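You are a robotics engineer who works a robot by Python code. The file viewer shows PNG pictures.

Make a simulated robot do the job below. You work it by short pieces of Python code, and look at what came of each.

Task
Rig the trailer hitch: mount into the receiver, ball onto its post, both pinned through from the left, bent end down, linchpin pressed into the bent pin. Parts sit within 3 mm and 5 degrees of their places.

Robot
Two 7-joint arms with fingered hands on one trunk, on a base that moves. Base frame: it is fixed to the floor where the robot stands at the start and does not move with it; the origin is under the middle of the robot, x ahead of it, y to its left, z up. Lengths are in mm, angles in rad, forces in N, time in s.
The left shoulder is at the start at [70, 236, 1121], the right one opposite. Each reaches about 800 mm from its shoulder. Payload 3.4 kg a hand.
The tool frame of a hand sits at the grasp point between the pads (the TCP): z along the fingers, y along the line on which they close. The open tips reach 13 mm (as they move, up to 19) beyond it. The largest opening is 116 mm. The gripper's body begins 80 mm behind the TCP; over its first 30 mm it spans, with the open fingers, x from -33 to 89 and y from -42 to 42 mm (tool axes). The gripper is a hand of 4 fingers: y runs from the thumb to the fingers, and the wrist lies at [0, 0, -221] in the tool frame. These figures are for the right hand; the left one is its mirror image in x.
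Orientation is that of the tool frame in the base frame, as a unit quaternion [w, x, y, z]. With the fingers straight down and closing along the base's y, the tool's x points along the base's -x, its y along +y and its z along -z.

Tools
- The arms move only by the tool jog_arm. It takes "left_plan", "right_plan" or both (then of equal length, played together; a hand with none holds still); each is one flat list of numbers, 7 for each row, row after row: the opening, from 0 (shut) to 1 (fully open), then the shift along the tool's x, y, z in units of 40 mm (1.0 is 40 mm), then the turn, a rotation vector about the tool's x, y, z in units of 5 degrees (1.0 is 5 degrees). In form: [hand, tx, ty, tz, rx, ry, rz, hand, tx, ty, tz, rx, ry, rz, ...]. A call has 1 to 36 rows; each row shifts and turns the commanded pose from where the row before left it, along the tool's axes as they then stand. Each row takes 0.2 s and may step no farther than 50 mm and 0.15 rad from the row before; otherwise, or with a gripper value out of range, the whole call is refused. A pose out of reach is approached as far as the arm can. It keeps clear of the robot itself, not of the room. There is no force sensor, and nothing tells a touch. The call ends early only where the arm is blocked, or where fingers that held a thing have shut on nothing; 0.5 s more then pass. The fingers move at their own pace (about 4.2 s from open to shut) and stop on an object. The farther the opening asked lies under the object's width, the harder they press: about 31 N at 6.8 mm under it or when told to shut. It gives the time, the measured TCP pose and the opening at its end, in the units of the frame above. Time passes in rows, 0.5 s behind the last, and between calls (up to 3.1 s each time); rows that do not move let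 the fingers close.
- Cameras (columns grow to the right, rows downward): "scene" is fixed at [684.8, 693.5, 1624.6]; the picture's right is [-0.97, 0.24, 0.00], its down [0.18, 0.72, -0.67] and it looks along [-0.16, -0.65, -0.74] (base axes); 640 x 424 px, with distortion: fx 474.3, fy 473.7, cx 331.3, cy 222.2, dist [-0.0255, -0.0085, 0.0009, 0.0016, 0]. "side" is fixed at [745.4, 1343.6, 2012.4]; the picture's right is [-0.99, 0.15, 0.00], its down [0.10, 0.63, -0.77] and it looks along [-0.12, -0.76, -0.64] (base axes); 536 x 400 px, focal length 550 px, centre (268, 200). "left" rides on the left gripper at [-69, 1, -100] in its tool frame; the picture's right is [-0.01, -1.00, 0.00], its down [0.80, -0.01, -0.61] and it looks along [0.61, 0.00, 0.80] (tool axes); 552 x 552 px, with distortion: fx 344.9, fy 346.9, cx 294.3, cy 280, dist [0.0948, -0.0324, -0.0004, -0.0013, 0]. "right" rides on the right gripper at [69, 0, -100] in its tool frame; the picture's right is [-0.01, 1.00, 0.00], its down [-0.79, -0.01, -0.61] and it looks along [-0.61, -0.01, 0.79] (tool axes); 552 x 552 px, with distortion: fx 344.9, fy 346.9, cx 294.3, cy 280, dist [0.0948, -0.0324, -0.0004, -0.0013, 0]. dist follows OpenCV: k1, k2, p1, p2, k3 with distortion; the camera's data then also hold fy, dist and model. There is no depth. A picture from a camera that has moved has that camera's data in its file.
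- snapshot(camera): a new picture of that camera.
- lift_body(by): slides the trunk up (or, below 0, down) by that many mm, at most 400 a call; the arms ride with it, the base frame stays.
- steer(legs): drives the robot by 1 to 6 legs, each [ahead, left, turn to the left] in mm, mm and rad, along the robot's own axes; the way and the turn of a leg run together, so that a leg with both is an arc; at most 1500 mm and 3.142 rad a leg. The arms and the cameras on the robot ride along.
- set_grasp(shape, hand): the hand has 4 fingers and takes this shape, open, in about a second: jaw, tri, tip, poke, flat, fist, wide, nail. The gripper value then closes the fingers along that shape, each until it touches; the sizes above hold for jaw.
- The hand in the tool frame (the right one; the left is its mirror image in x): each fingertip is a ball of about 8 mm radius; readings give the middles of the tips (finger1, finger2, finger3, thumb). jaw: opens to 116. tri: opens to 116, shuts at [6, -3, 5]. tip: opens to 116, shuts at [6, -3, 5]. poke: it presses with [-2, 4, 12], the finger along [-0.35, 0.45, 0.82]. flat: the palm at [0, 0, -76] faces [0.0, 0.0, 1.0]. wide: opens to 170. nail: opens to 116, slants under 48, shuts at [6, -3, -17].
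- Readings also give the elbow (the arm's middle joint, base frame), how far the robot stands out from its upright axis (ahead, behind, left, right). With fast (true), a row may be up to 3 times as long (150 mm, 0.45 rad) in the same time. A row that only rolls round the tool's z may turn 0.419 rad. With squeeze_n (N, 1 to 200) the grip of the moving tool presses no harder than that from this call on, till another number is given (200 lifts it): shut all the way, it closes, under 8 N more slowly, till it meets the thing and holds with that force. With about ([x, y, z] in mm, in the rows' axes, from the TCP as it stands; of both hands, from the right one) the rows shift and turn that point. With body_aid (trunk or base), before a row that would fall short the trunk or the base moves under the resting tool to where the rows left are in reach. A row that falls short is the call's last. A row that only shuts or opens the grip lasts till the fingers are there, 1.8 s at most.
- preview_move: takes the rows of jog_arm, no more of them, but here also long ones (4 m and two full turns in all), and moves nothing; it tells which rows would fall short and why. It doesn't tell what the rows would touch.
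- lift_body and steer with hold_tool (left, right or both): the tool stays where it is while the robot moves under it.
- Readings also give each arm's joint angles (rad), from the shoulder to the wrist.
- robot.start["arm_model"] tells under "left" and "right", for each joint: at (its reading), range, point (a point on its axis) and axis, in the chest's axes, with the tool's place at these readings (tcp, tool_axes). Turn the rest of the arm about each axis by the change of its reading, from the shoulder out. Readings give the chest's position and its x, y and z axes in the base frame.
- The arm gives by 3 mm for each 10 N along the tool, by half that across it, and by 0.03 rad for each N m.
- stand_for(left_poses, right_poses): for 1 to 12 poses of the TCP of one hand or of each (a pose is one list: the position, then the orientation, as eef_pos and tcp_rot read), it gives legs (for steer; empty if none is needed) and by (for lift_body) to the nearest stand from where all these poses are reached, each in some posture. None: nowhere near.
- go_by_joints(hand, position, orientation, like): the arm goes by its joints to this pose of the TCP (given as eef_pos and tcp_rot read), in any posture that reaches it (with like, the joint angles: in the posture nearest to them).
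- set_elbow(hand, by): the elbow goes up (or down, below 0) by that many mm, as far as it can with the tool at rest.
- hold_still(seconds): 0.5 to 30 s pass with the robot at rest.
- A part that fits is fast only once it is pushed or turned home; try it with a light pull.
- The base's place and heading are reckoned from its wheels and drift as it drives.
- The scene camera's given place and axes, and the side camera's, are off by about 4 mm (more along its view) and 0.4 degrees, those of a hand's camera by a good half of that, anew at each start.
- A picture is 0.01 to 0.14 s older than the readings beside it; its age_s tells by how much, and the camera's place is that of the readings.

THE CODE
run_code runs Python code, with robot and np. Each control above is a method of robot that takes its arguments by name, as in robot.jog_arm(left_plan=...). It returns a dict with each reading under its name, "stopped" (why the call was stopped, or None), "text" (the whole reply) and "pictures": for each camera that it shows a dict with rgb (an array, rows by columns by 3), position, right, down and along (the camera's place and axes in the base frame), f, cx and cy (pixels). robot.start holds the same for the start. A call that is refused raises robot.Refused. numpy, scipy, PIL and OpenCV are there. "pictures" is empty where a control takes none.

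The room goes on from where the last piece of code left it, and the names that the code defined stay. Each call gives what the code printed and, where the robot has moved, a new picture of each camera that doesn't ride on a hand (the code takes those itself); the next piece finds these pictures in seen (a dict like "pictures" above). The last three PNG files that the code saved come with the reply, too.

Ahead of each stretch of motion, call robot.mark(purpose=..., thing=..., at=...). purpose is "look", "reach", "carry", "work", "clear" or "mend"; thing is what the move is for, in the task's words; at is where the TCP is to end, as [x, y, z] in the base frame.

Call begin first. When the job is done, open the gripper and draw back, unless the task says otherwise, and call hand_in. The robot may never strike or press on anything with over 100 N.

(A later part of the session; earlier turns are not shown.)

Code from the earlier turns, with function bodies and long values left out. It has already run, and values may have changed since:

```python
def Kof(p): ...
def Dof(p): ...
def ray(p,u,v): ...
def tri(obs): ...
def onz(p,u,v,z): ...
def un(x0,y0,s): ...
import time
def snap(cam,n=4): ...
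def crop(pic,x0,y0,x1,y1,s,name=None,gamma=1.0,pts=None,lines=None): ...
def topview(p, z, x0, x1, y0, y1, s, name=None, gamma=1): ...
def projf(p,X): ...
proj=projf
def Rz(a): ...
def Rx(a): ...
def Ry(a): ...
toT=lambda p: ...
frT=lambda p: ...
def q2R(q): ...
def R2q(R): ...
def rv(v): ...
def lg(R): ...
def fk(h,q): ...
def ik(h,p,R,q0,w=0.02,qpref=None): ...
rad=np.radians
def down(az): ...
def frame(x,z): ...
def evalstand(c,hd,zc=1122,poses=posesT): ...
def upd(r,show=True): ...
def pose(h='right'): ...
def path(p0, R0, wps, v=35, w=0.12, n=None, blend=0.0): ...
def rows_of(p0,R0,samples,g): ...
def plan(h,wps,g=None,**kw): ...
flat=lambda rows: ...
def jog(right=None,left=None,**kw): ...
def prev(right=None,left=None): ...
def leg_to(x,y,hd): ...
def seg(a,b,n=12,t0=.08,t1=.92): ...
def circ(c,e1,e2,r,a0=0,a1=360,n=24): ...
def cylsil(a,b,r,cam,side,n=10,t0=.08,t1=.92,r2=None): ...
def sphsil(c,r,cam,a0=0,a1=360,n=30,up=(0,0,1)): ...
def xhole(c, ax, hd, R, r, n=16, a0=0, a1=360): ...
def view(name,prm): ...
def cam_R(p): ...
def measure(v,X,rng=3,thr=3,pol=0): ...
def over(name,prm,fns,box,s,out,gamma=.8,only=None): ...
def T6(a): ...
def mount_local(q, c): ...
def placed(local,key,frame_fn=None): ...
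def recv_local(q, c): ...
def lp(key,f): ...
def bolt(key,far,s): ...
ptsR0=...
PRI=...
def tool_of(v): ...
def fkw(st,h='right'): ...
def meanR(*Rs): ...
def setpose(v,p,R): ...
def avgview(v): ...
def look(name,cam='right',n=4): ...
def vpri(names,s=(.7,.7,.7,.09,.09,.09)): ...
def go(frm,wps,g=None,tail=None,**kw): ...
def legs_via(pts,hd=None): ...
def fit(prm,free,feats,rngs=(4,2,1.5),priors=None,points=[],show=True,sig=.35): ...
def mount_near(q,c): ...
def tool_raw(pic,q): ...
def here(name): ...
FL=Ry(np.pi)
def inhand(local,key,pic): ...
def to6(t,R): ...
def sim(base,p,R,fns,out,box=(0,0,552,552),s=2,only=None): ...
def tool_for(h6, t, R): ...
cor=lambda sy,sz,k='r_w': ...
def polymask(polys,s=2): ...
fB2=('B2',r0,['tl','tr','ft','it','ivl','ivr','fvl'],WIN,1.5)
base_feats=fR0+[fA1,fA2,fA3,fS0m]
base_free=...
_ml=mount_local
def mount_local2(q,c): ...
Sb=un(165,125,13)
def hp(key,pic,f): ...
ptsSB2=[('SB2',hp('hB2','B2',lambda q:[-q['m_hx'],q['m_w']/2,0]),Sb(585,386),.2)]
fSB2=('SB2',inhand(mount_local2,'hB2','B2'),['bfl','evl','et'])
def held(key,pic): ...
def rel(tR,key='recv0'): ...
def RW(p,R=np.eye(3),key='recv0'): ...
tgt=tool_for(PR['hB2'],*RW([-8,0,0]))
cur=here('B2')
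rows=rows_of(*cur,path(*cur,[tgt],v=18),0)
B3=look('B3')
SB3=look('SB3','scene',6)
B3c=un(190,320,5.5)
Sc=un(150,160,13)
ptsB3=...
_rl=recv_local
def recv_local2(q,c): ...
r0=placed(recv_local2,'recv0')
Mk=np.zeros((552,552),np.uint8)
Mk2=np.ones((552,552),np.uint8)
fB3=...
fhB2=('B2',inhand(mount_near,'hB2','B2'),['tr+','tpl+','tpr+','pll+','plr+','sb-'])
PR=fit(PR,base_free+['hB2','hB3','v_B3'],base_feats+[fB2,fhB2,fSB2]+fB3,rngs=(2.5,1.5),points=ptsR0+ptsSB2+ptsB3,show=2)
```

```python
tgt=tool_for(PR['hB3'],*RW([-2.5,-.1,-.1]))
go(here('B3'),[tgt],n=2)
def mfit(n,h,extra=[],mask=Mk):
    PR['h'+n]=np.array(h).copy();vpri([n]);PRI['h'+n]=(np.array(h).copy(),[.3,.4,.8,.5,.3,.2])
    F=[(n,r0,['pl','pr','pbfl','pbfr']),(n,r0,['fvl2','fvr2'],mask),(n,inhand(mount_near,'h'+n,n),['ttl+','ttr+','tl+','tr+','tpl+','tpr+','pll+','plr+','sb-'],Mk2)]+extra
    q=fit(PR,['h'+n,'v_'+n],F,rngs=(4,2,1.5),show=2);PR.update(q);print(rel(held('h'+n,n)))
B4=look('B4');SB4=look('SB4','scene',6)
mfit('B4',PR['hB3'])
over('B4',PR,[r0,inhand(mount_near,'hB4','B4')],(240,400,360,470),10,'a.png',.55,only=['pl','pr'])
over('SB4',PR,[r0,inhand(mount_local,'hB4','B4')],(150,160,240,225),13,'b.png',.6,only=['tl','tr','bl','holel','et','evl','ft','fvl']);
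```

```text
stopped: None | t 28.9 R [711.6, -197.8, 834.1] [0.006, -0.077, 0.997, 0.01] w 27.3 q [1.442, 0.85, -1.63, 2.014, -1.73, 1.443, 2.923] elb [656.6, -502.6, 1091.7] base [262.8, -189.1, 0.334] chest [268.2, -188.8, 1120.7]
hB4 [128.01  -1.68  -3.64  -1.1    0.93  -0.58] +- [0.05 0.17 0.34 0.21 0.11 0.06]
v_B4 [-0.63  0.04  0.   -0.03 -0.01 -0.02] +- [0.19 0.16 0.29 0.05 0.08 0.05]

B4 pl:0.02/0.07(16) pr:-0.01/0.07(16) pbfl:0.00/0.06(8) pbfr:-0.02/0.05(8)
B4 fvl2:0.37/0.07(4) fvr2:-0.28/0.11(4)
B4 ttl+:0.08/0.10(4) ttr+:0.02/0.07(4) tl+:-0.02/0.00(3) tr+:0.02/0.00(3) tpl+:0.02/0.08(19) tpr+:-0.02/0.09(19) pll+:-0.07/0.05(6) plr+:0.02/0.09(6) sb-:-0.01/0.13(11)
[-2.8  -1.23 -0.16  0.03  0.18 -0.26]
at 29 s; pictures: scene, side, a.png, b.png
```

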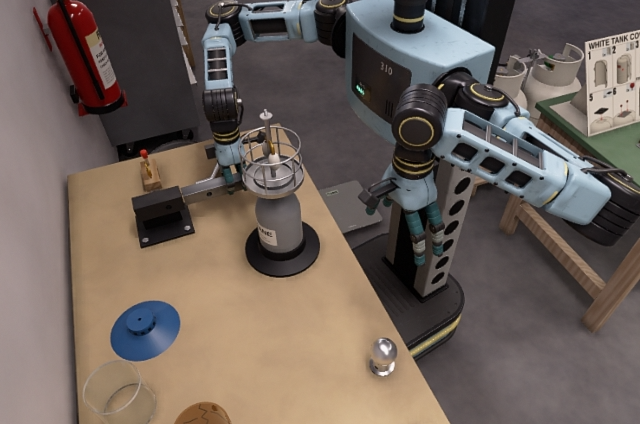

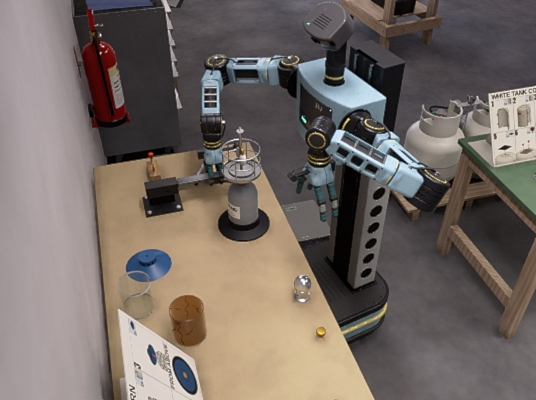

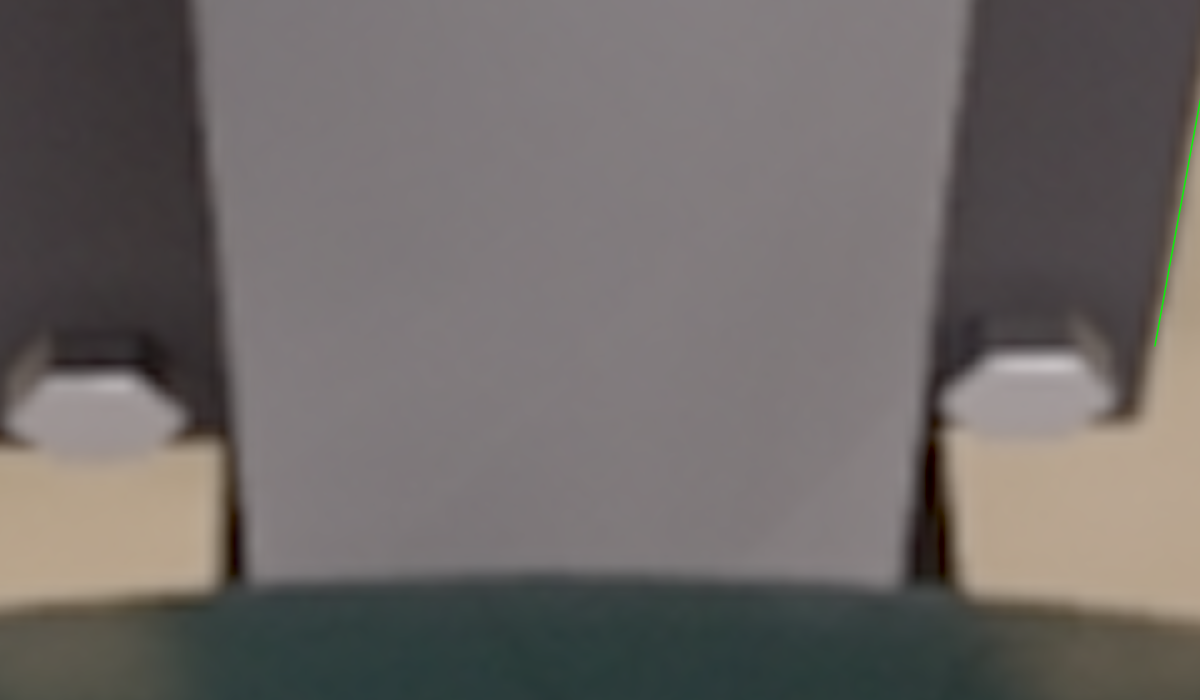

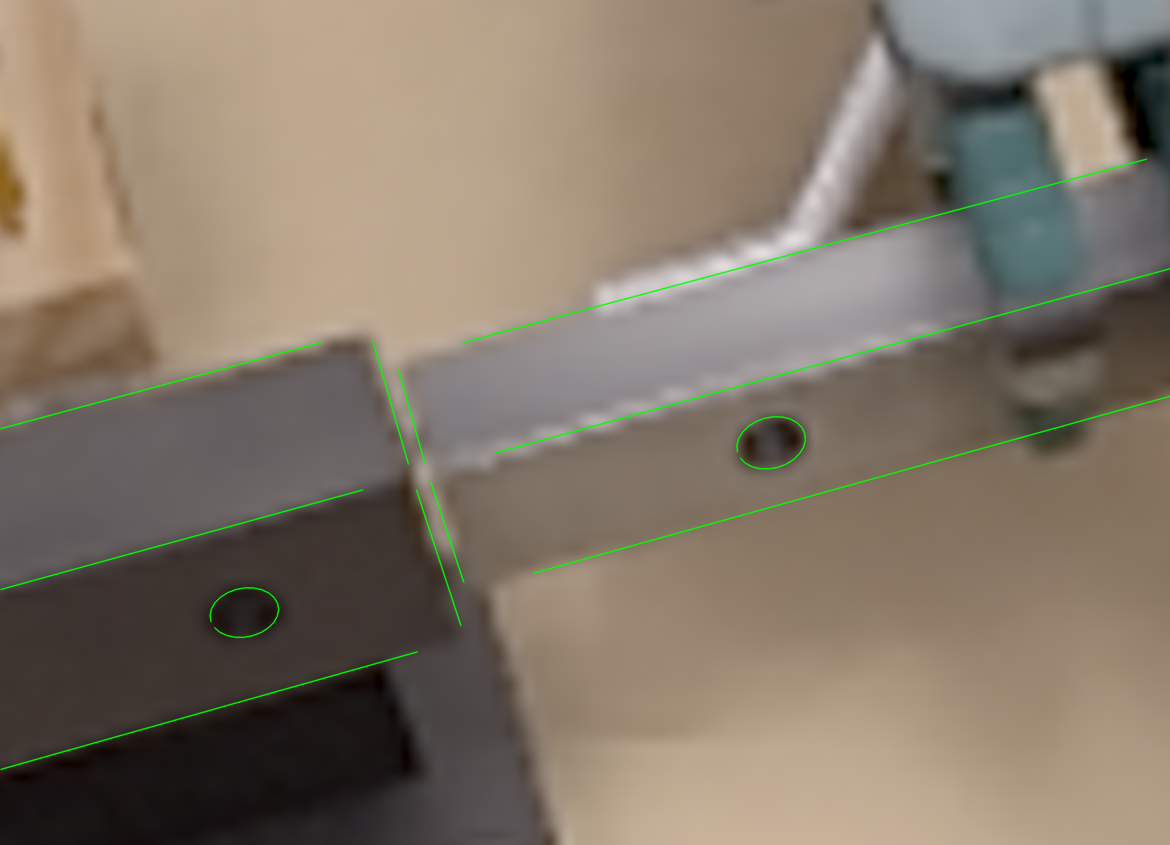

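```python
robot.mark(purpose='work',thing='mount',at=[float(x) for x in RW([-32,0,2])[0]+[3,5,0]])
cur=here('B4');S_=[tool_for(PR['hB4'],*RW([x,0,0])) for x in(-1.8,-.8,1.5,4)]
jog(rows_of(*cur,S_,0))
B5=look('B5');SB5=look('SB5','scene',4)
mfit('B5',PR['hB4'])
over('B5',PR,[r0,inhand(mount_near,'hB5','B5')],(240,400,360,470),10,'a.png',.55,only=['pl','pr'])
over('SB5',PR,[r0,inhand(mount_local,'hB5','B5')],(150,160,240,225),13,'b.png',.6,only=['holel']);
```

```text
stopped: None | t 30.0 R [717.8, -195.7, 833.1] [0.007, -0.081, 0.997, 0.008] w 27.3 q [1.442, 0.836, -1.628, 1.983, -1.728, 1.447, 2.897] elb [657.7, -496.9, 1090.8] base [262.8, -189.1, 0.334] chest [268.2, -188.9, 1120.7]
hB5 [128.01  -1.71  -3.85  -1.03   1.    -0.59] +- [0.05 0.18 0.37 0.21 0.12 0.06]
v_B5 [ 0.18  0.16  0.13 -0.01 -0.01 -0.03] +- [0.18 0.16 0.28 0.05 0.08 0.05]

B5 pl:0.03/0.06(16) pr:-0.02/0.06(16) pbfl:0.03/0.07(8) pbfr:0.14/0.45(8)
B5 fvl2:0.33/0.05(3) fvr2:-0.23/0.05(3)
B5 ttl+:0.09/0.04(4) ttr+:0.03/0.05(3) tl+:-0.03/0.05(2) tr+:0.04/0.05(2) tpl+:0.02/0.08(19) tpr+:0.00/0.08(19) pll+:-0.07/0.05(6) plr+:-0.01/0.12(6) sb-:-0.02/0.13(11)
[ 4.45  0.45 -0.95 -0.15  0.15  0.2 ]
at 30 s; pictures: scene, side, a.png, b.png
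```

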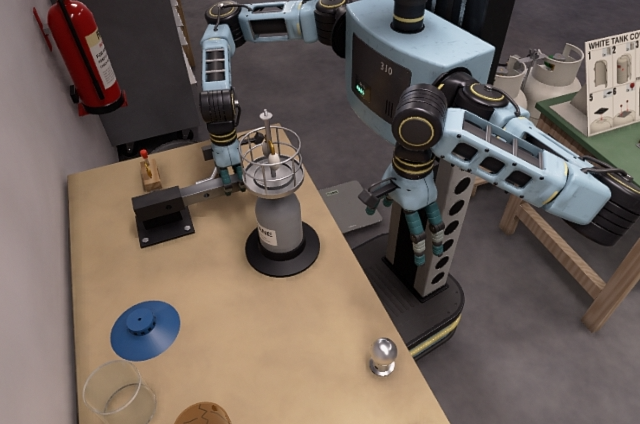

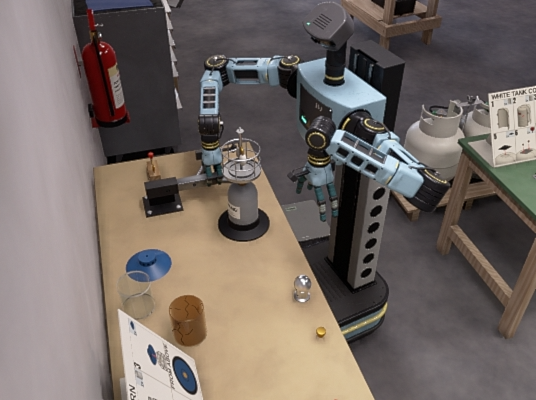

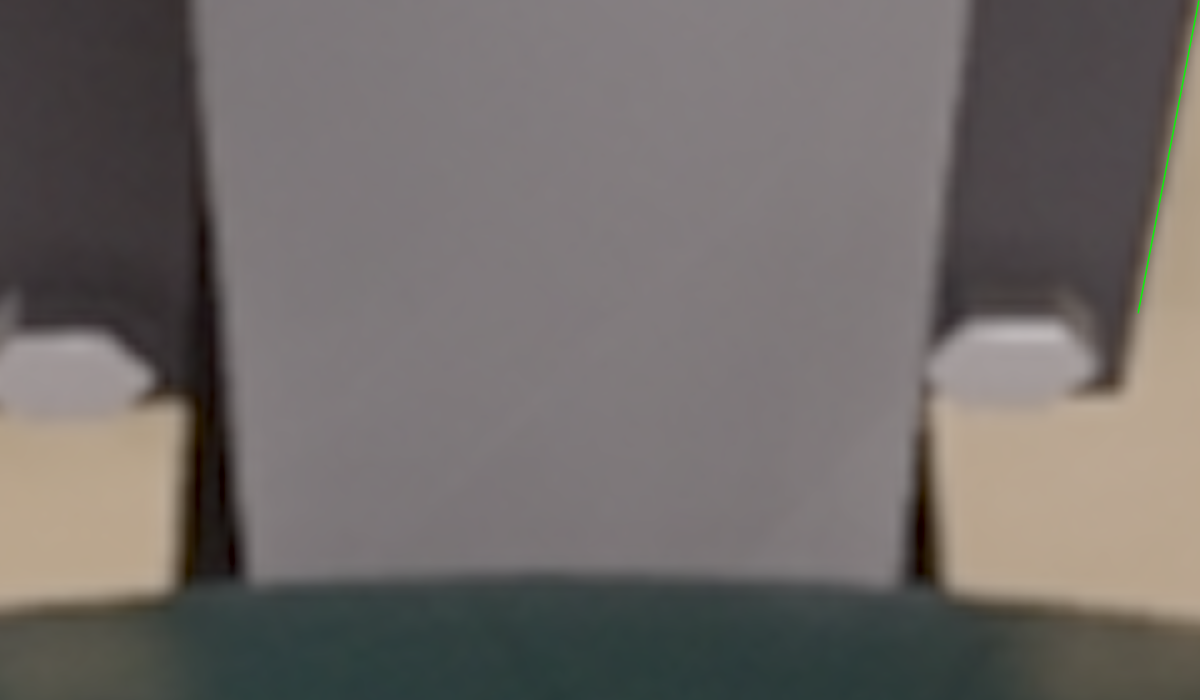

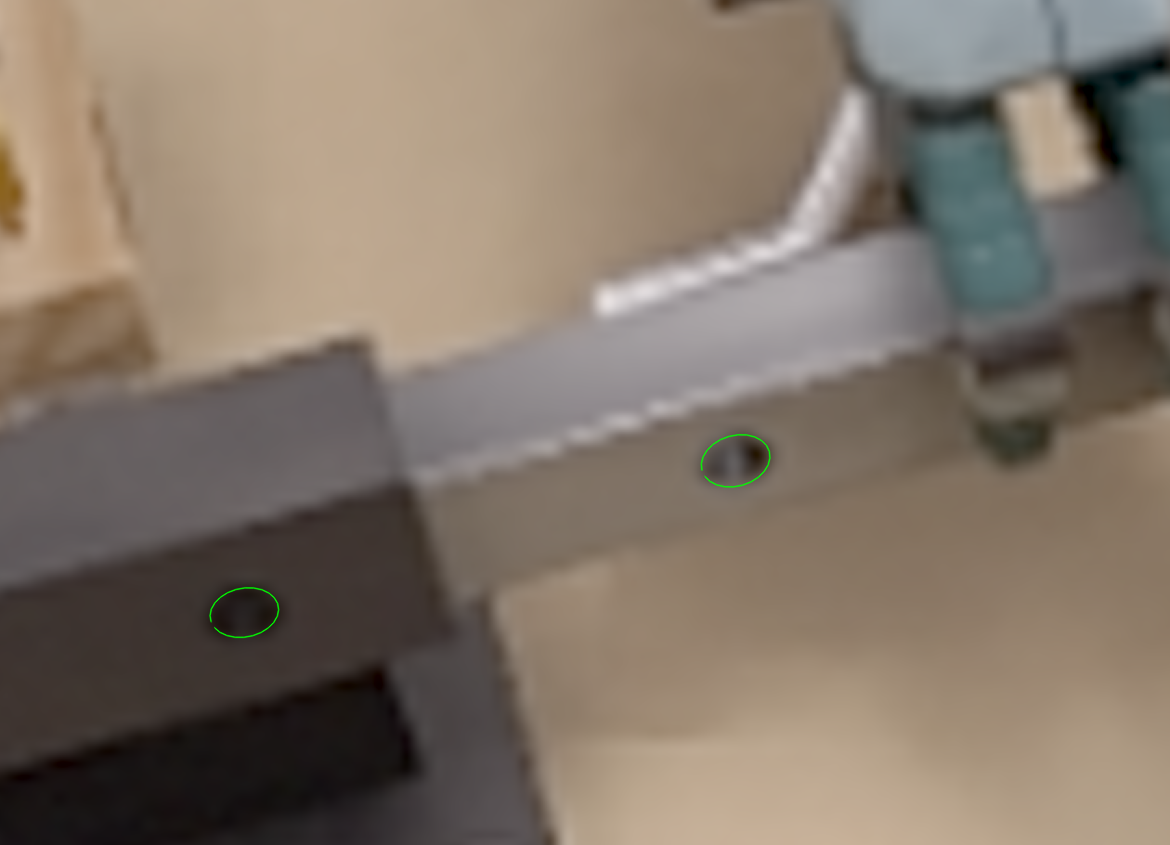

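```python
go(here('B5'),[tool_for(PR['hB5'],*RW([42,.1,-.3]))],v=8)
B6=look('B6');SB6=look('SB6','scene',8)
PR['hB6']=PR['hB5'].copy();vpri(['B6'])
over('B6',PR,[r0],(180,280,420,470),5,'a.png',.55)
over('SB6',PR,[r0,inhand(mount_local,'hB6','B6')],(150,170,210,220),18,'b.png',.6,only=['holel']);
```

```text
stopped: None | t 31.7 R [755.8, -189.2, 834.5] [0.008, -0.08, 0.997, 0.009] w 27.3 q [1.442, 0.789, -1.611, 1.833, -1.709, 1.443, 2.793] elb [662.1, -487.5, 1093.4] base [262.8, -189.1, 0.334] chest [268.5, -188.8, 1120.7]
at 32 s; pictures: scene, side, a.png, b.png
```

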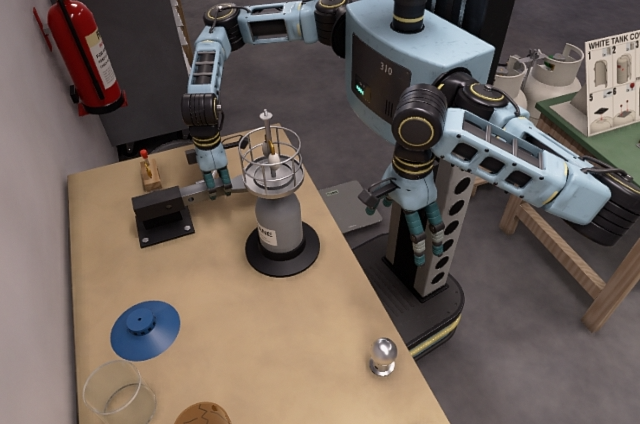

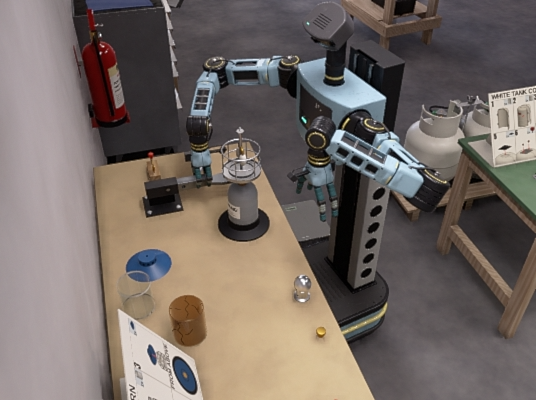

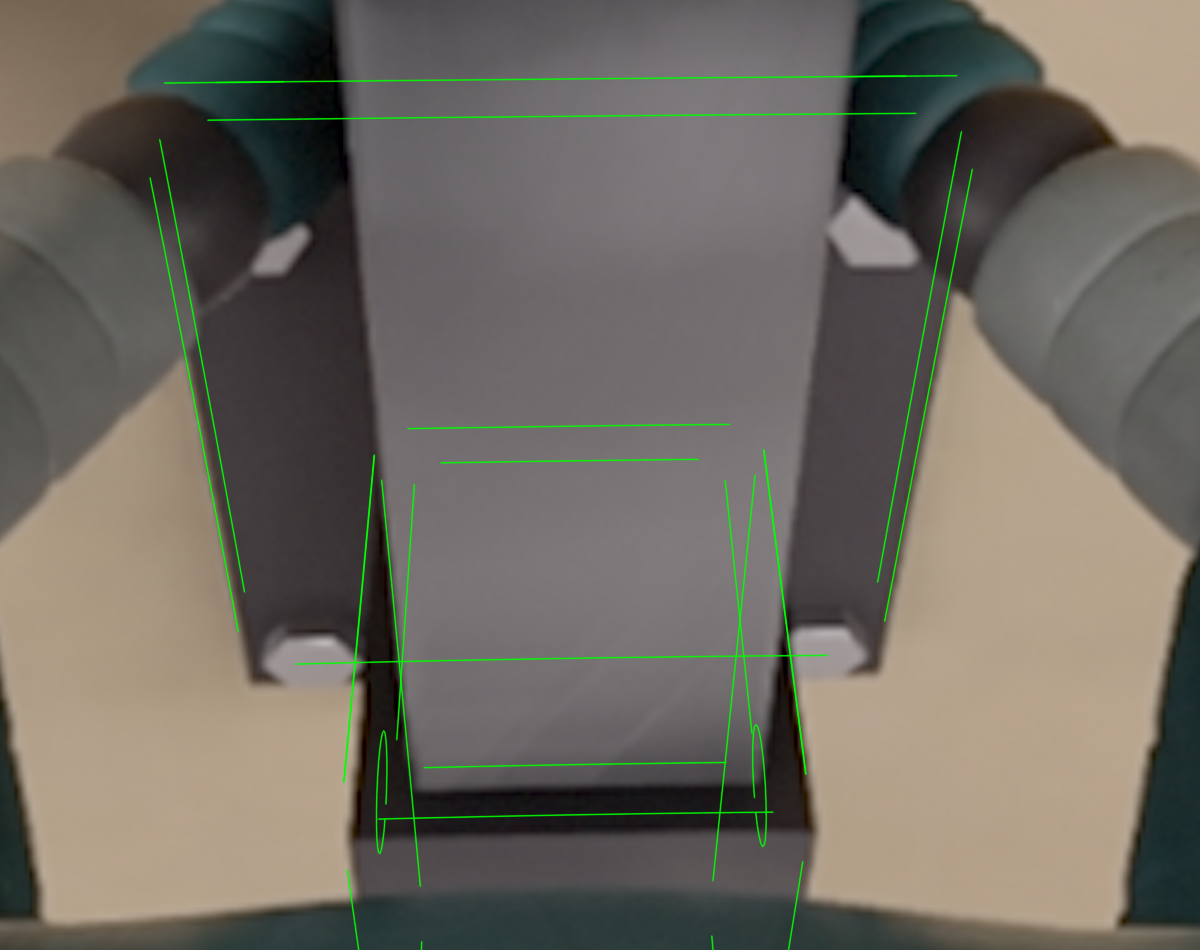

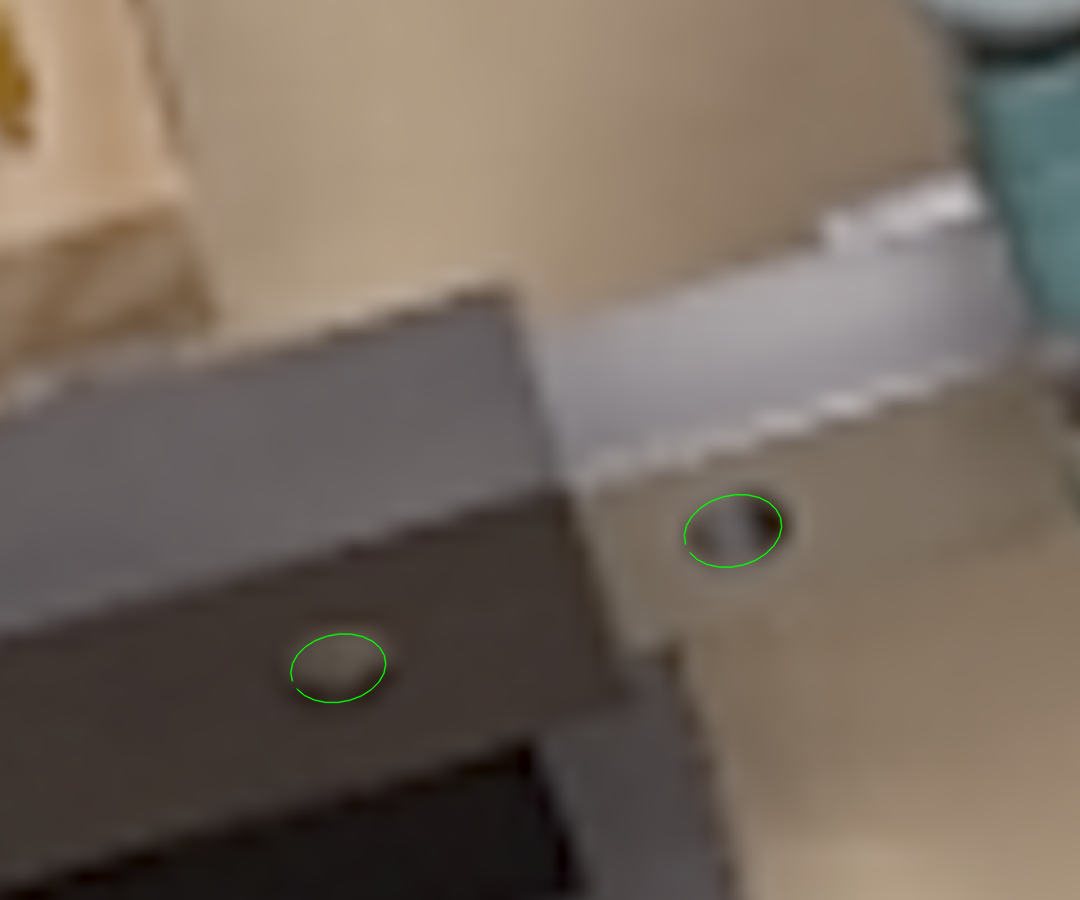

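```python
B6c=un(180,280,5)
def recv_local3(q,c):
    C=recv_local2(q,c);w=q['r_w']/2;pw=q['r_pw']/2;zp=-q['r_pz']
    for s,n in((1,'l'),(-1,'r')):
        C['fu'+n]=seg([0,s*w,w-1],[0,s*w,w-14],8,0,1);C['pk'+n]=seg([45,s*pw,zp],[q['r_p1']-3,s*pw,zp],12,0,1)
        C['tn'+n]=seg([2,s*w,w],[45,s*w,w],16,0,1)
    return C
r0=placed(recv_local3,'recv0')
ptsB6=[('B6',bolt('recv0',1,1),B6c(826,650),.5),('B6',bolt('recv0',1,-1),B6c(310,661),.4)]
Mk3=np.ones((552,552),np.uint8);Mk3[165:]=0;Mk3[170:190,255:345]=1;Mk3[245:266]=1
hE=['ttl+','ttr+','tl+','tr+','tpl+','tpr+','pll+','plr+','sb-']
fB6=[('B6',r0,['ft','ful','fur','pkl','pkr']),('B6',inhand(mount_near,'hB6','B6'),hE,Mk3)]
PRI['hB6']=(PR['hB5'].copy(),[.3,.4,.8,.5,.3,.2])
PR=fit(PR,['v_B6'],[],rngs=(1,),points=ptsB6,show=0)
PR=fit(PR,['hB6','v_B6'],fB6,rngs=(3,1.5),points=ptsB6,show=0)
fB6[0][2].append('it')
fB45=[f for n in('B4','B5') for f in[(n,r0,['pl','pr','pbfl','pbfr']),(n,r0,['fvl2','fvr2'],Mk),(n,inhand(mount_near,'h'+n,n),hE,Mk2)]]
fSh=[('S'+n,inhand(mount_local2,'h'+n,n),['holel-']) for n in('B2','B3','B4','B5','B6')]+[(n,r0,['holel-'],None,1) for n in('S0','SB3','SB4')]
v=view('SB3',PR);print(measure(v,r0(PR,v['position'])['holel'])[1][0],proj(v,r0(PR,v['position'])['holel'][[0,12]]))
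```

```text
[ 0.98568032 -0.16862472] [[165.74262126 207.34480324]
 [170.85589992 205.92066323]]
at 32 s; pictures: none, as the robot has not moved
```

```python
for k in('hB4','hB5','hB6'): PRI.pop(k,None)
PRI['hch']=lambda q:np.concatenate([(q[a]-q[b])/np.array([.1,.2,.4,.3,.15,.1]) for a,b in(('hB3','hB4'),('hB4','hB5'),('hB5','hB6'))])
all_free=base_free+['hB2','hB3','hB4','hB5','hB6']+vpri(['B3','B4','B5','B6'])
all_feats=base_feats+[fB2,fhB2,fSB2]+fB3+fB45+fB6+fSh
all_pts=ptsR0[:-1]+ptsB3[:4]+ptsB6
t=time.time();PR=fit(PR,all_free,all_feats,rngs=(1.5,),points=all_pts,show=1);print(time.time()-t)
for n in('B3','B4','B5','B6'): print(rel(held('h'+n,n)))
print('target',PR['r_hx']+PR['m_hx'])
over('SB6',PR,[r0,inhand(mount_local,'hB6','B6')],(150,170,210,220),18,'b.png',.6,only=['holel']);
```

```text
recv0 [ 835.01 -181.56  832.78    0.      0.      8.47] +- [1.37 1.47 2.36 0.02 0.02 0.22]
mountA [622.37 375.39 773.3   -0.01   0.    91.87] +- [1.91 1.89 2.41 0.02 0.02 0.2 ]
od_A [-3.38 -4.09 -0.26] +- [1.92 1.84 0.19]
od_B [-4.34 -4.53 -0.1 ] +- [1.26 1.25 0.15]
cam_scene [-2.9  -2.73  0.88  0.08  0.11  0.16] +- [3.26 3.05 3.44 0.15 0.17 0.16]
cam_right [-0.91  1.35  2.89  0.06  0.1   0.01] +- [0.89 1.52 1.96 0.07 0.12 0.15]
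r_w 41.77 +- [0.13]; r_L 109.92 +- [0.4]; r_i 32.96 +- [0.13]; r_hx 35.13 +- [0.25]; r_p0 -3.42 +- [0.35]; r_p1 120.97 +- [0.67]; r_pw 109.13 +- [0.38]; r_pz 67.63 +- [0.49]; r_pt 7.32 +- [0.57]; r_bi 12.61 +- [0.17]; r_bz 5.86 +- [0.45]; m_w 31.64 +- [0.11]; m_h 31.11 +- [0.17]; m_L 155.03 +- [0.46]; m_hx 60.04 +- [0.21]; m_hr 6.38 +- [0.07]; m_pt 13.17 +- [0.31]; m_px 215.92 +- [0.62]; m_pw 55.26 +- [0.42]; m_ph 36.52 +- [0.28]; m_pr 11.38 +- [0.08]; m_ptr 9.03 +- [0.09]; m_phz 15.06 +- [0.26]; m_phr 4.22 +- [0.1]; m_pe 30.22 +- [0.17]; m_pw2 54.07 +- [0.23]; m_tx 189.55 +- [0.56]; m_w0 32.17 +- [0.14]; hB2 [127.96  -1.22  -2.82  -1.15   0.83  -0.51] +- [0.8  0.78 2.37 0.22 0.13 0.19]
hB3 [127.96  -1.3   -2.95  -1.12   0.87  -0.53] +- [0.79 0.78 2.36 0.17 0.12 0.19]
hB4 [127.95  -1.35  -2.97  -1.16   0.89  -0.55] +- [0.79 0.78 2.36 0.17 0.12 0.19]
hB5 [127.95  -1.42  -2.97  -1.1    0.88  -0.58] +- [0.79 0.79 2.36 0.18 0.13 0.19]
hB6 [127.93  -1.5   -2.95  -1.01   0.88  -0.63] +- [0.79 0.79 2.36 0.2  0.14 0.19]

R0 tl:0.15/0.06(20) tr:-0.27/0.28(20) kt:0.07/0.10(12) pbf:-0.03/0.09(16) pl:0.00/0.13(16) pbr:-0.04/0.12(16)
R0 it:-0.07/0.17(12) ft:0.05/0.14(12)
S0 tr:0.01/0.18(20) kt:-0.05/0.10(12) ft:0.17/0.15(12) pbl:-0.13/0.06(16) tl:0.04/0.08(20) fvl:-0.00/0.26(10)
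R1 pbf:-0.00/0.11(16)
A1 tl:-0.06/0.11(24) tr:-0.03/0.11(24) bl:0.07/0.09(24) evl:0.17/0.12(8) holel:-0.03/0.09(24) et:-0.09/0.10(12) st:0.07/0.47(12) pll:-0.00/0.10(10) psl:0.13/0.35(10) psr:0.11/0.10(10) phl:-0.01/0.07(16) pb:0.07/0.10(14) pt:-0.09/0.26(17) pe:0.00/0.00(8)
A2 ttl+:-0.08/0.25(30) ttr+:-0.10/0.10(8) et+:0.07/0.08(12) sb-:0.08/0.04(12) tpl+:-0.26/0.20(12) tpr+:-0.42/0.20(9) pll+:0.11/0.14(8) plr+:0.01/0.15(8)
A3 tl+:-0.05/0.14(30) tr+:-0.09/0.25(29) tpl+:0.01/0.19(19) tpr+:0.41/0.44(10) pll+:0.16/0.10(5) plr+:-0.00/0.26(5) sb-:-0.09/0.27(12)
S0 tl:0.38/0.31(24) tr:-0.25/0.14(24) et:0.08/0.22(12) eb:-0.11/0.12(12) pt:0.09/0.44(23)
B2 tl:0.07/0.08(16) tr:-0.08/0.11(15) ft:-0.12/0.11(12) it:0.12/0.12(12) ivl:0.06/0.09(10) ivr:-0.06/0.11(8) fvl:0.08/0.51(8)
B2 tr+:0.01/0.13(29) tpl+:0.03/0.05(20) tpr+:-0.01/0.05(20) pll+:-0.06/0.07(6) plr+:0.06/0.09(6) sb-:0.00/0.10(12)
SB2 bfl:0.03/0.14(16) evl:0.01/0.09(8) et:-0.05/0.08(12)
B3 pl:-0.02/0.07(16) pr:0.04/0.10(16) pbfl:0.09/0.05(8) pbfr:0.06/0.07(8)
B3 fvl2:0.08/0.08(3) fvr2:0.11/0.12(3)
B3 ttl+:0.06/0.09(4) ttr+:-0.01/0.09(4) tl+:-0.02/0.00(4) tr+:0.00/0.05(3) tpl+:0.01/0.09(19) tpr+:-0.03/0.11(19) pll+:-0.08/0.08(6) plr+:0.03/0.08(6) sb-:0.01/0.11(11)
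SB3 bfl:-0.09/0.24(12) evl:-0.28/0.41(8) et:0.00/0.07(12)
SB3 ft:0.20/0.18(12) tr:-0.01/0.19(18) tl:0.04/0.07(20)
B4 pl:0.02/0.06(16) pr:-0.01/0.06(16) pbfl:0.00/0.06(8) pbfr:-0.03/0.07(8)
B4 fvl2:0.18/0.04(4) fvr2:-0.16/0.12(4)
B4 ttl+:0.07/0.08(4) ttr+:0.00/0.07(4) tl+:-0.04/0.05(3) tr+:0.05/0.04(3) tpl+:0.01/0.09(19) tpr+:-0.02/0.09(19) pll+:-0.05/0.04(6) plr+:0.03/0.09(6) sb-:-0.01/0.14(11)
B5 pl:0.03/0.06(16) pr:-0.02/0.05(16) pbfl:0.01/0.07(8) pbfr:0.14/0.47(8)
B5 fvl2:0.14/0.05(3) fvr2:-0.09/0.05(3)
B5 ttl+:0.10/0.07(4) ttr+:0.04/0.04(3) tl+:-0.05/0.05(2) tr+:0.06/0.00(2) tpl+:0.02/0.09(19) tpr+:-0.00/0.08(19) pll+:-0.06/0.05(6) plr+:0.01/0.08(6) sb-:-0.02/0.12(11)
B6 ft:0.07/0.13(12) ful:0.09/0.12(8) fur:-0.09/0.12(8) pkl:-0.04/0.09(12) pkr:-0.01/0.09(12) it:-0.10/0.13(12)
B6 ttl+:0.13/0.01(2) ttr+:0.08/0.10(2) tl+:none tr+:none tpl+:0.04/0.08(19) tpr+:-0.01/0.11(19) pll+:-0.10/0.01(6) plr+:0.04/0.08(5) sb-:-0.01/0.13(11)
SB2 holel-:0.08/0.10(24)
SB3 holel-:-0.02/0.07(24)
SB4 holel-:-0.05/0.06(24)
SB5 holel-:-0.05/0.10(24)
SB6 holel-:0.10/0.14(24)
S0 holel-:0.23/0.11(24)
SB3 holel-:0.25/0.11(24)
SB4 holel-:0.23/0.10(24)
R0 [ 0.02 -0.15]; R0 [-0.27  0.04]; R0 [-0.32  0.2 ]; R0 [-0.17  0.03]; S0 [ 0.48 -0.42]; S0 [ 0.06 -0.31]; B3 [-0.01 -0.07]; B3 [-0.5  -0.24]; B3 [-0.06 -0.07]; B3 [0.3  0.04]; B6 [-1.18  0.44]; B6 [ 0.3  -0.01]; 12.41765284538269
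[-8.06 -1.53 -0.78 -0.12  0.1  -0.28]
[-2.97 -1.25 -0.08 -0.03  0.11 -0.29]
[ 4.28  0.37 -0.64 -0.23  0.04  0.16]
[41.41  0.52  0.25  0.09 -0.13  0.03]
target 95.16532571868754
at 32 s; pictures: b.png
```

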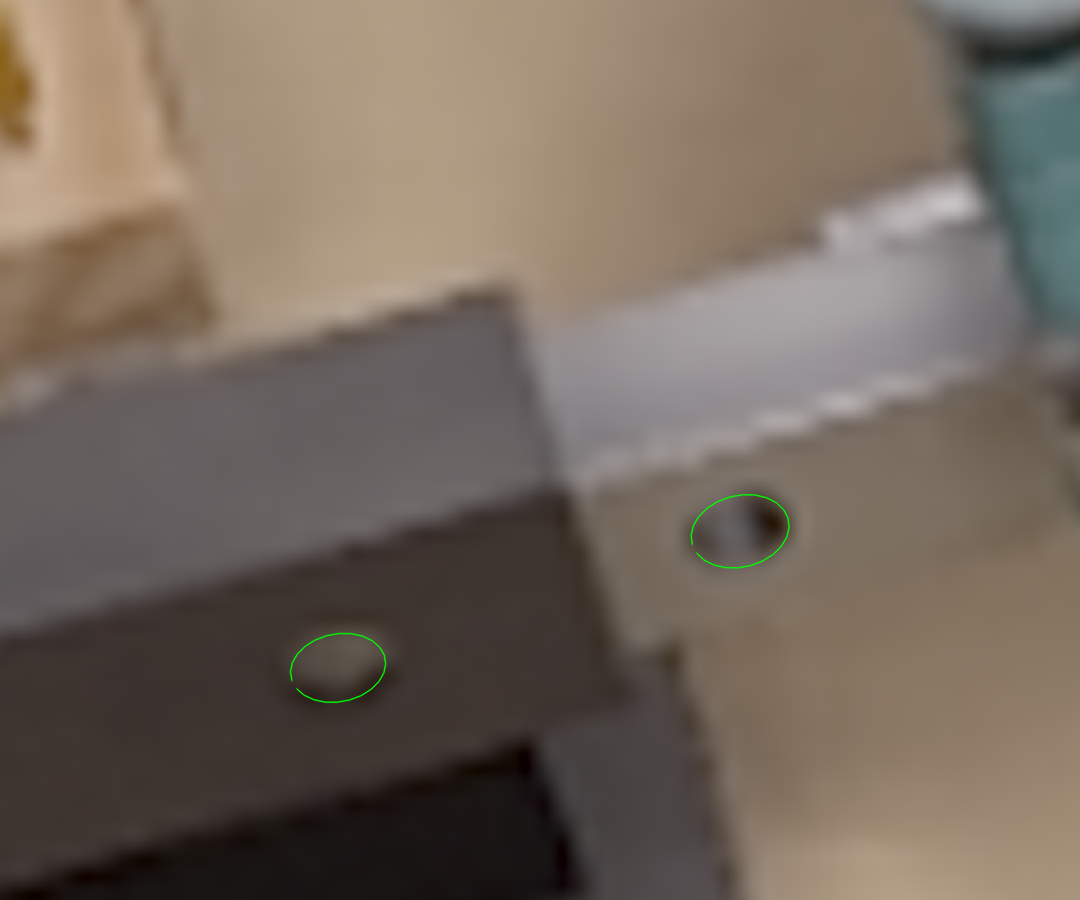

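```python
go(here('B6'),[tool_for(PR['hB6'],*RW([93.8,.1,-.2]))],v=8)
B7=look('B7');SB7=look('SB7','scene',8)
def mfit2(n,h):
    PR['h'+n]=np.array(h).copy();vpri([n]);PRI['h'+n]=(np.array(h).copy(),[.3,.4,.8,.5,.3,.2])
    F=[(n,r0,['ft+','ful','fur','tnl','tnr']),(n,inhand(mount_near,'h'+n,n),hE,Mk3)]
    PR.update(fit(PR,['h'+n,'v_'+n],F,rngs=(5,2),show=0));F[0][2].append('it-')
    PR.update(fit(PR,['h'+n,'v_'+n],F,rngs=(2,1.5),show=2));print(rel(held('h'+n,n)))
mfit2('B7',PR['hB6'])
over('B7',PR,[r0],(160,200,440,470),4,'a.png',.55)
crop(SB7,150,170,230,220,14,'b.png',.6);
```

```text
stopped: None | t 34.0 R [807.5, -181.1, 835.1] [0.008, -0.082, 0.997, 0.01] w 27.3 q [1.442, 0.696, -1.59, 1.585, -1.682, 1.445, 2.635] elb [674.6, -460.4, 1092.4] base [262.8, -189.1, 0.334] chest [268.7, -188.1, 1120.8]
hB7 [127.94  -1.55  -3.16  -1.2    0.95  -0.65] +- [0.06 0.22 0.56 0.41 0.17 0.07]
v_B7 [-0.19 -0.18 -1.18 -0.03 -0.02 -0.04] +- [0.11 0.06 0.1  0.08 0.08 0.06]

B7 ft+:-0.13/0.12(12) ful:0.01/0.16(8) fur:0.11/0.15(8) tnl:0.00/0.12(16) tnr:0.05/0.07(16) it-:0.11/0.11(12)
B7 ttl+:none ttr+:none tl+:none tr+:none tpl+:0.04/0.07(19) tpr+:-0.02/0.08(19) pll+:-0.09/0.05(6) plr+:0.08/0.04(5) sb-:-0.02/0.14(11)
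[94.64  0.54 -0.11 -0.09 -0.03  0.08]
at 34 s; pictures: scene, side, a.png, b.png
```

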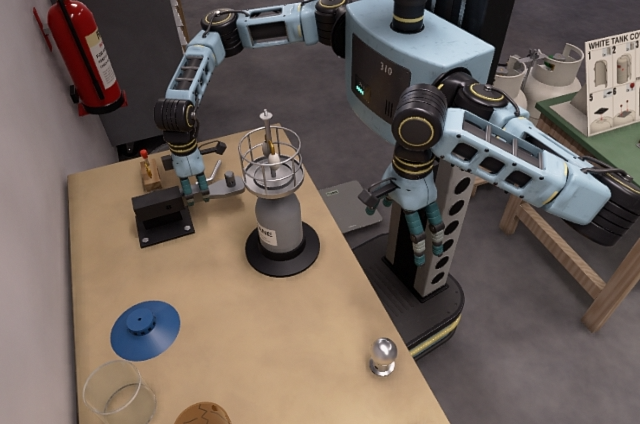

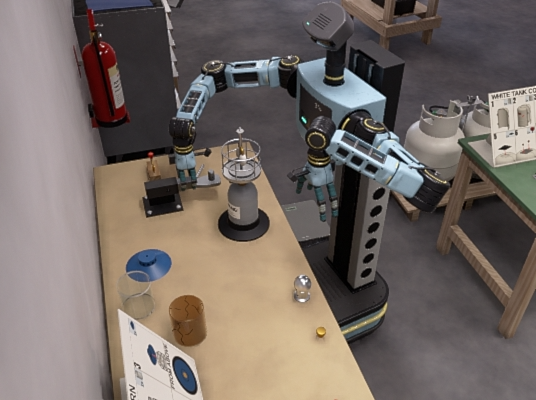

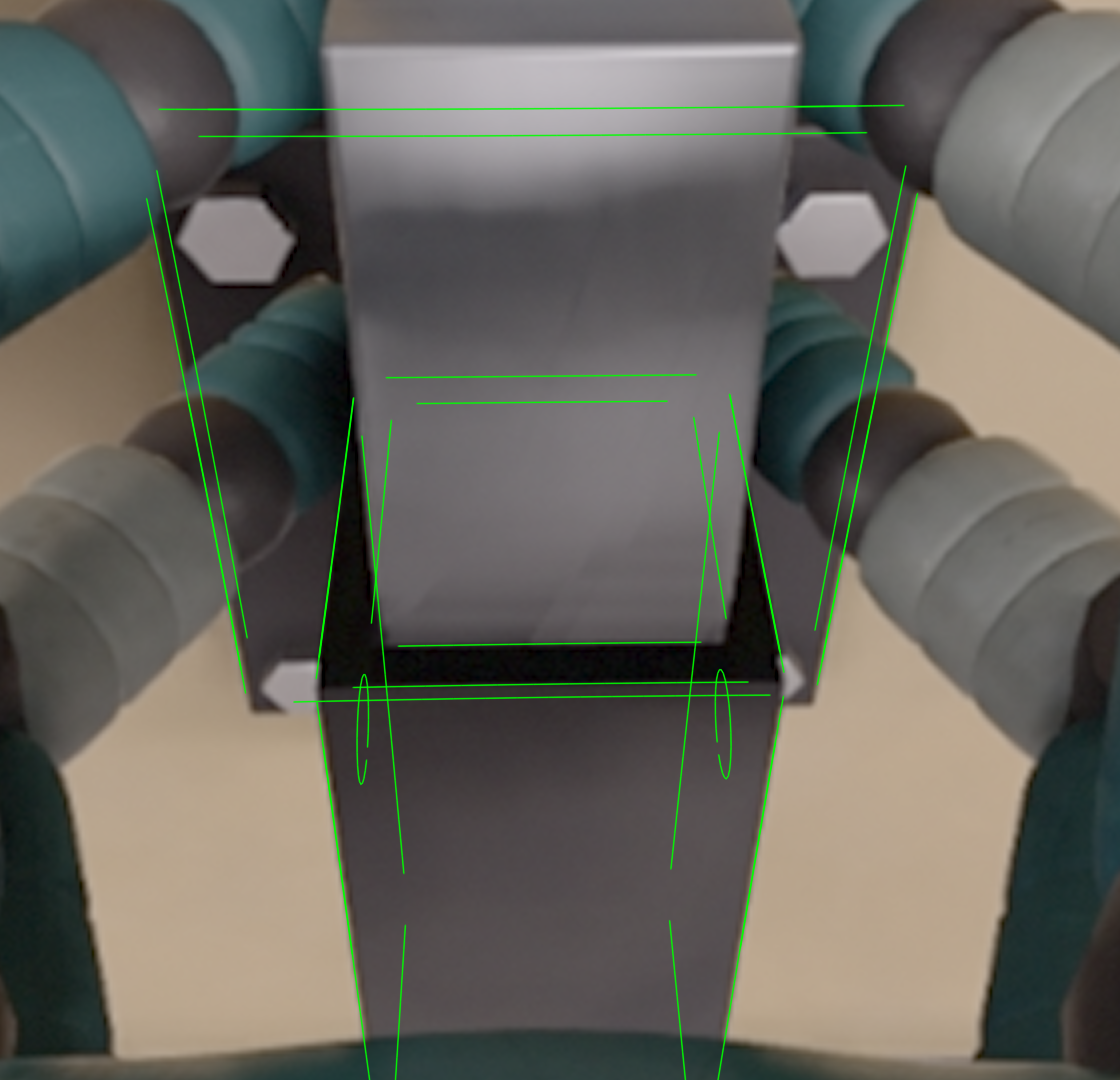

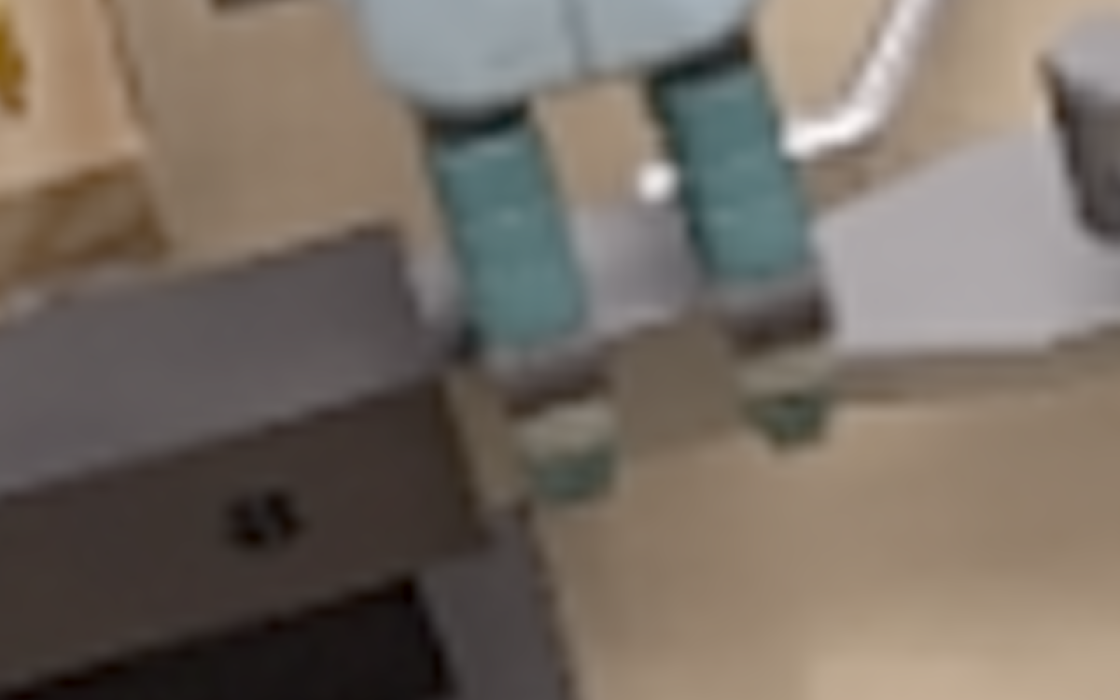

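```python
B7c=un(160,200,4)
ptsB7=[('B7',bolt('recv0',0,1),B7c(833,235),.3),('B7',bolt('recv0',0,-1),B7c(237,240),.3)]
fB7=[('B7',r0,['ft+','ful','fur','tnl','tnr','it-']),('B7',inhand(mount_near,'hB7','B7'),hE,Mk3),('SB7',inhand(mount_local2,'hB7','B7'),['psl','psr','pb'])]
PRI.pop('hB7');PRI['hch7']=lambda q:(q['hB7']-q['hB6'])/np.array([.1,.2,.4,.3,.15,.1])
all_free+=['hB7','v_B7'];all_feats+=fB7;all_pts=ptsR0[:-1]+ptsB3[:4]+ptsB6[1:]+ptsB7
import io,contextlib
def qfit(*a,tail=12,**k):
    s=io.StringIO()
    with contextlib.redirect_stdout(s): q=fit(*a,**k)
    L=s.getvalue().split('\n');i=L.index('') if '' in L else 0
    print('\n'.join(L[:i]+L[max(i,len(L)-tail):]));return q
PR=qfit(PR,all_free,all_feats,rngs=(1.5,),points=all_pts,tail=4)
print(rel(held('hB7','B7')),'target',PR['r_hx']+PR['m_hx'])
over('SB7',PR,[r0,inhand(mount_local,'hB7','B7')],(155,160,255,220),12,'b.png',.6,only=['holel','psl','psr','pb','pt','phl']);
```

```text
recv0 [ 835.3  -181.54  833.14    0.     -0.      8.5 ] +- [1.35 1.43 2.35 0.02 0.02 0.21]
mountA [622.9  376.44 773.51  -0.01   0.    91.83] +- [1.86 1.81 2.39 0.02 0.02 0.19]
od_A [-3.23 -3.2  -0.32] +- [1.86 1.79 0.19]
od_B [-4.22 -4.64 -0.1 ] +- [1.25 1.24 0.14]
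cam_scene [-2.07 -2.26 -0.62  0.07  0.07  0.25] +- [3.24 3.02 3.31 0.15 0.17 0.15]
cam_right [-0.87  1.4   3.    0.01  0.1  -0.03] +- [0.87 1.51 1.95 0.06 0.11 0.14]
r_w 41.75 +- [0.12]; r_L 110.03 +- [0.38]; r_i 32.89 +- [0.12]; r_hx 35.2 +- [0.25]; r_p0 -3.14 +- [0.3]; r_p1 121.76 +- [0.65]; r_pw 109.21 +- [0.37]; r_pz 67.77 +- [0.48]; r_pt 7.35 +- [0.55]; r_bi 12.77 +- [0.15]; r_bz 5.81 +- [0.45]; m_w 31.63 +- [0.1]; m_h 31.08 +- [0.16]; m_L 154.98 +- [0.43]; m_hx 60.04 +- [0.2]; m_hr 6.37 +- [0.07]; m_pt 13.3 +- [0.3]; m_px 215.63 +- [0.57]; m_pw 55.17 +- [0.4]; m_ph 36.52 +- [0.27]; m_pr 11.32 +- [0.07]; m_ptr 9.0 +- [0.09]; m_phz 15.0 +- [0.26]; m_phr 4.22 +- [0.1]; m_pe 30.2 +- [0.17]; m_pw2 53.9 +- [0.2]; m_tx 189.42 +- [0.52]; m_w0 32.09 +- [0.13]; hB2 [127.99  -1.18  -2.97  -1.2    0.91  -0.49] +- [0.79 0.77 2.36 0.22 0.13 0.18]
hB3 [128.    -1.24  -3.12  -1.18   0.95  -0.51] +- [0.79 0.78 2.35 0.17 0.11 0.18]
hB4 [127.99  -1.28  -3.18  -1.21   0.99  -0.53] +- [0.79 0.78 2.35 0.17 0.12 0.18]
hB5 [127.99  -1.37  -3.26  -1.17   1.    -0.56] +- [0.79 0.78 2.35 0.17 0.12 0.18]
hB6 [127.99  -1.46  -3.34  -1.09   1.03  -0.62] +- [0.79 0.78 2.35 0.19 0.13 0.18]
hB7 [127.99  -1.46  -3.49  -1.12   1.08  -0.62] +- [0.79 0.79 2.37 0.33 0.15 0.18]
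B7 ft+:-0.10/0.10(12) ful:0.01/0.15(8) fur:0.13/0.17(8) tnl:-0.02/0.10(16) tnr:0.04/0.09(16) it-:0.07/0.08(12)
B7 ttl+:none ttr+:none tl+:none tr+:none tpl+:0.05/0.06(19) tpr+:-0.01/0.08(19) pll+:-0.10/0.04(6) plr+:0.08/0.04(5) sb-:-0.01/0.15(11)
SB7 psl:0.15/0.08(10) psr:0.03/0.08(10) pb:0.07/0.06(14)
R0 [-0.04 -0.07]; R0 [-0.35  0.12]; R0 [-0.24  0.25]; R0 [-0.09  0.09]; S0 [ 0.34 -0.36]; S0 [-0.08 -0.33]; B3 [-0.22  0.04]; B3 [-0.28 -0.15]; B3 [-0.26 -0.05]; B3 [0.5  0.04]; B6 [0.48 0.12]; B7 [-0.1   0.05]; B7 [-0.33 -0.27]; 
[94.53  0.54 -0.63 -0.07  0.17  0.1 ] target 95.24166130089276
at 34 s; pictures: b.png
```

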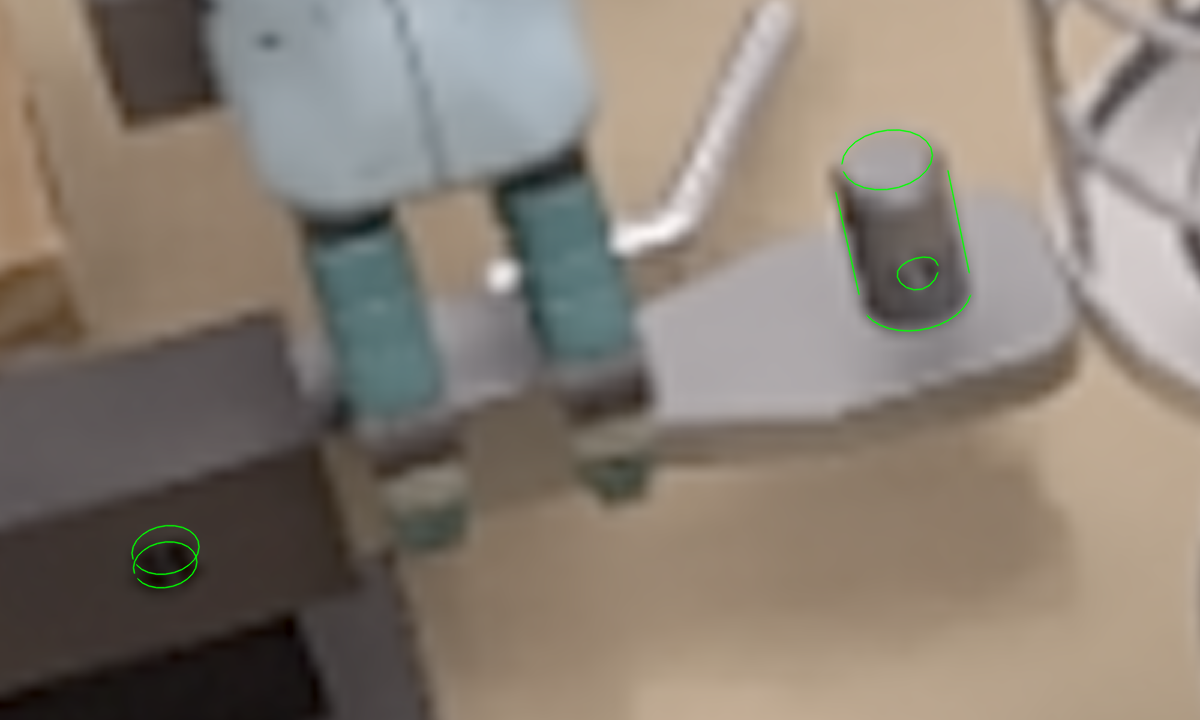

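```python
go(here('B7'),[tool_for(PR['hB7'],*RW([95.4,.3,-.4],Ry(rad(-.2))))],n=1)
B8=look('B8');mfit2('B8',PR['hB7']);mfit2('B7',PR['hB7'])
```

```text
stopped: None | t 34.4 R [807.9, -181.0, 834.7] [0.01, -0.08, 0.997, 0.012] w 27.3 q [1.442, 0.698, -1.59, 1.588, -1.684, 1.44, 2.637] elb [674.6, -460.4, 1092.4] base [262.8, -189.1, 0.334] chest [268.7, -188.1, 1120.8]
hB8 [128.    -1.45  -3.58  -1.29   1.11  -0.61] +- [0.06 0.22 0.56 0.41 0.17 0.07]
v_B8 [ 0.38 -0.14 -0.53 -0.04 -0.   -0.01] +- [0.11 0.06 0.1  0.08 0.08 0.06]

B8 ft+:-0.06/0.15(12) ful:0.06/0.23(8) fur:0.06/0.20(8) tnl:0.01/0.13(16) tnr:0.02/0.10(16) it-:0.05/0.12(12)
B8 ttl+:none ttr+:none tl+:none tr+:none tpl+:0.04/0.07(19) tpr+:-0.00/0.09(19) pll+:-0.07/0.05(6) plr+:0.03/0.08(5) sb-:-0.03/0.13(11)
[95.    0.39 -0.45 -0.04 -0.1   0.01]
hB7 [127.99  -1.47  -3.41  -1.16   1.06  -0.62] +- [0.04 0.13 0.27 0.24 0.08 0.04]
v_B7 [-0.15 -0.11 -0.89 -0.03 -0.01 -0.04] +- [0.11 0.06 0.1  0.08 0.08 0.06]

B7 ft+:-0.08/0.10(12) ful:0.01/0.16(8) fur:0.10/0.16(8) tnl:0.00/0.11(16) tnr:0.04/0.08(16) it-:0.07/0.12(12)
B7 ttl+:none ttr+:none tl+:none tr+:none tpl+:0.04/0.06(19) tpr+:-0.02/0.08(19) pll+:-0.10/0.06(6) plr+:0.08/0.04(5) sb-:-0.02/0.14(11)
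[94.56  0.54 -0.44 -0.04  0.08  0.08]
at 34 s; pictures: scene, side
```

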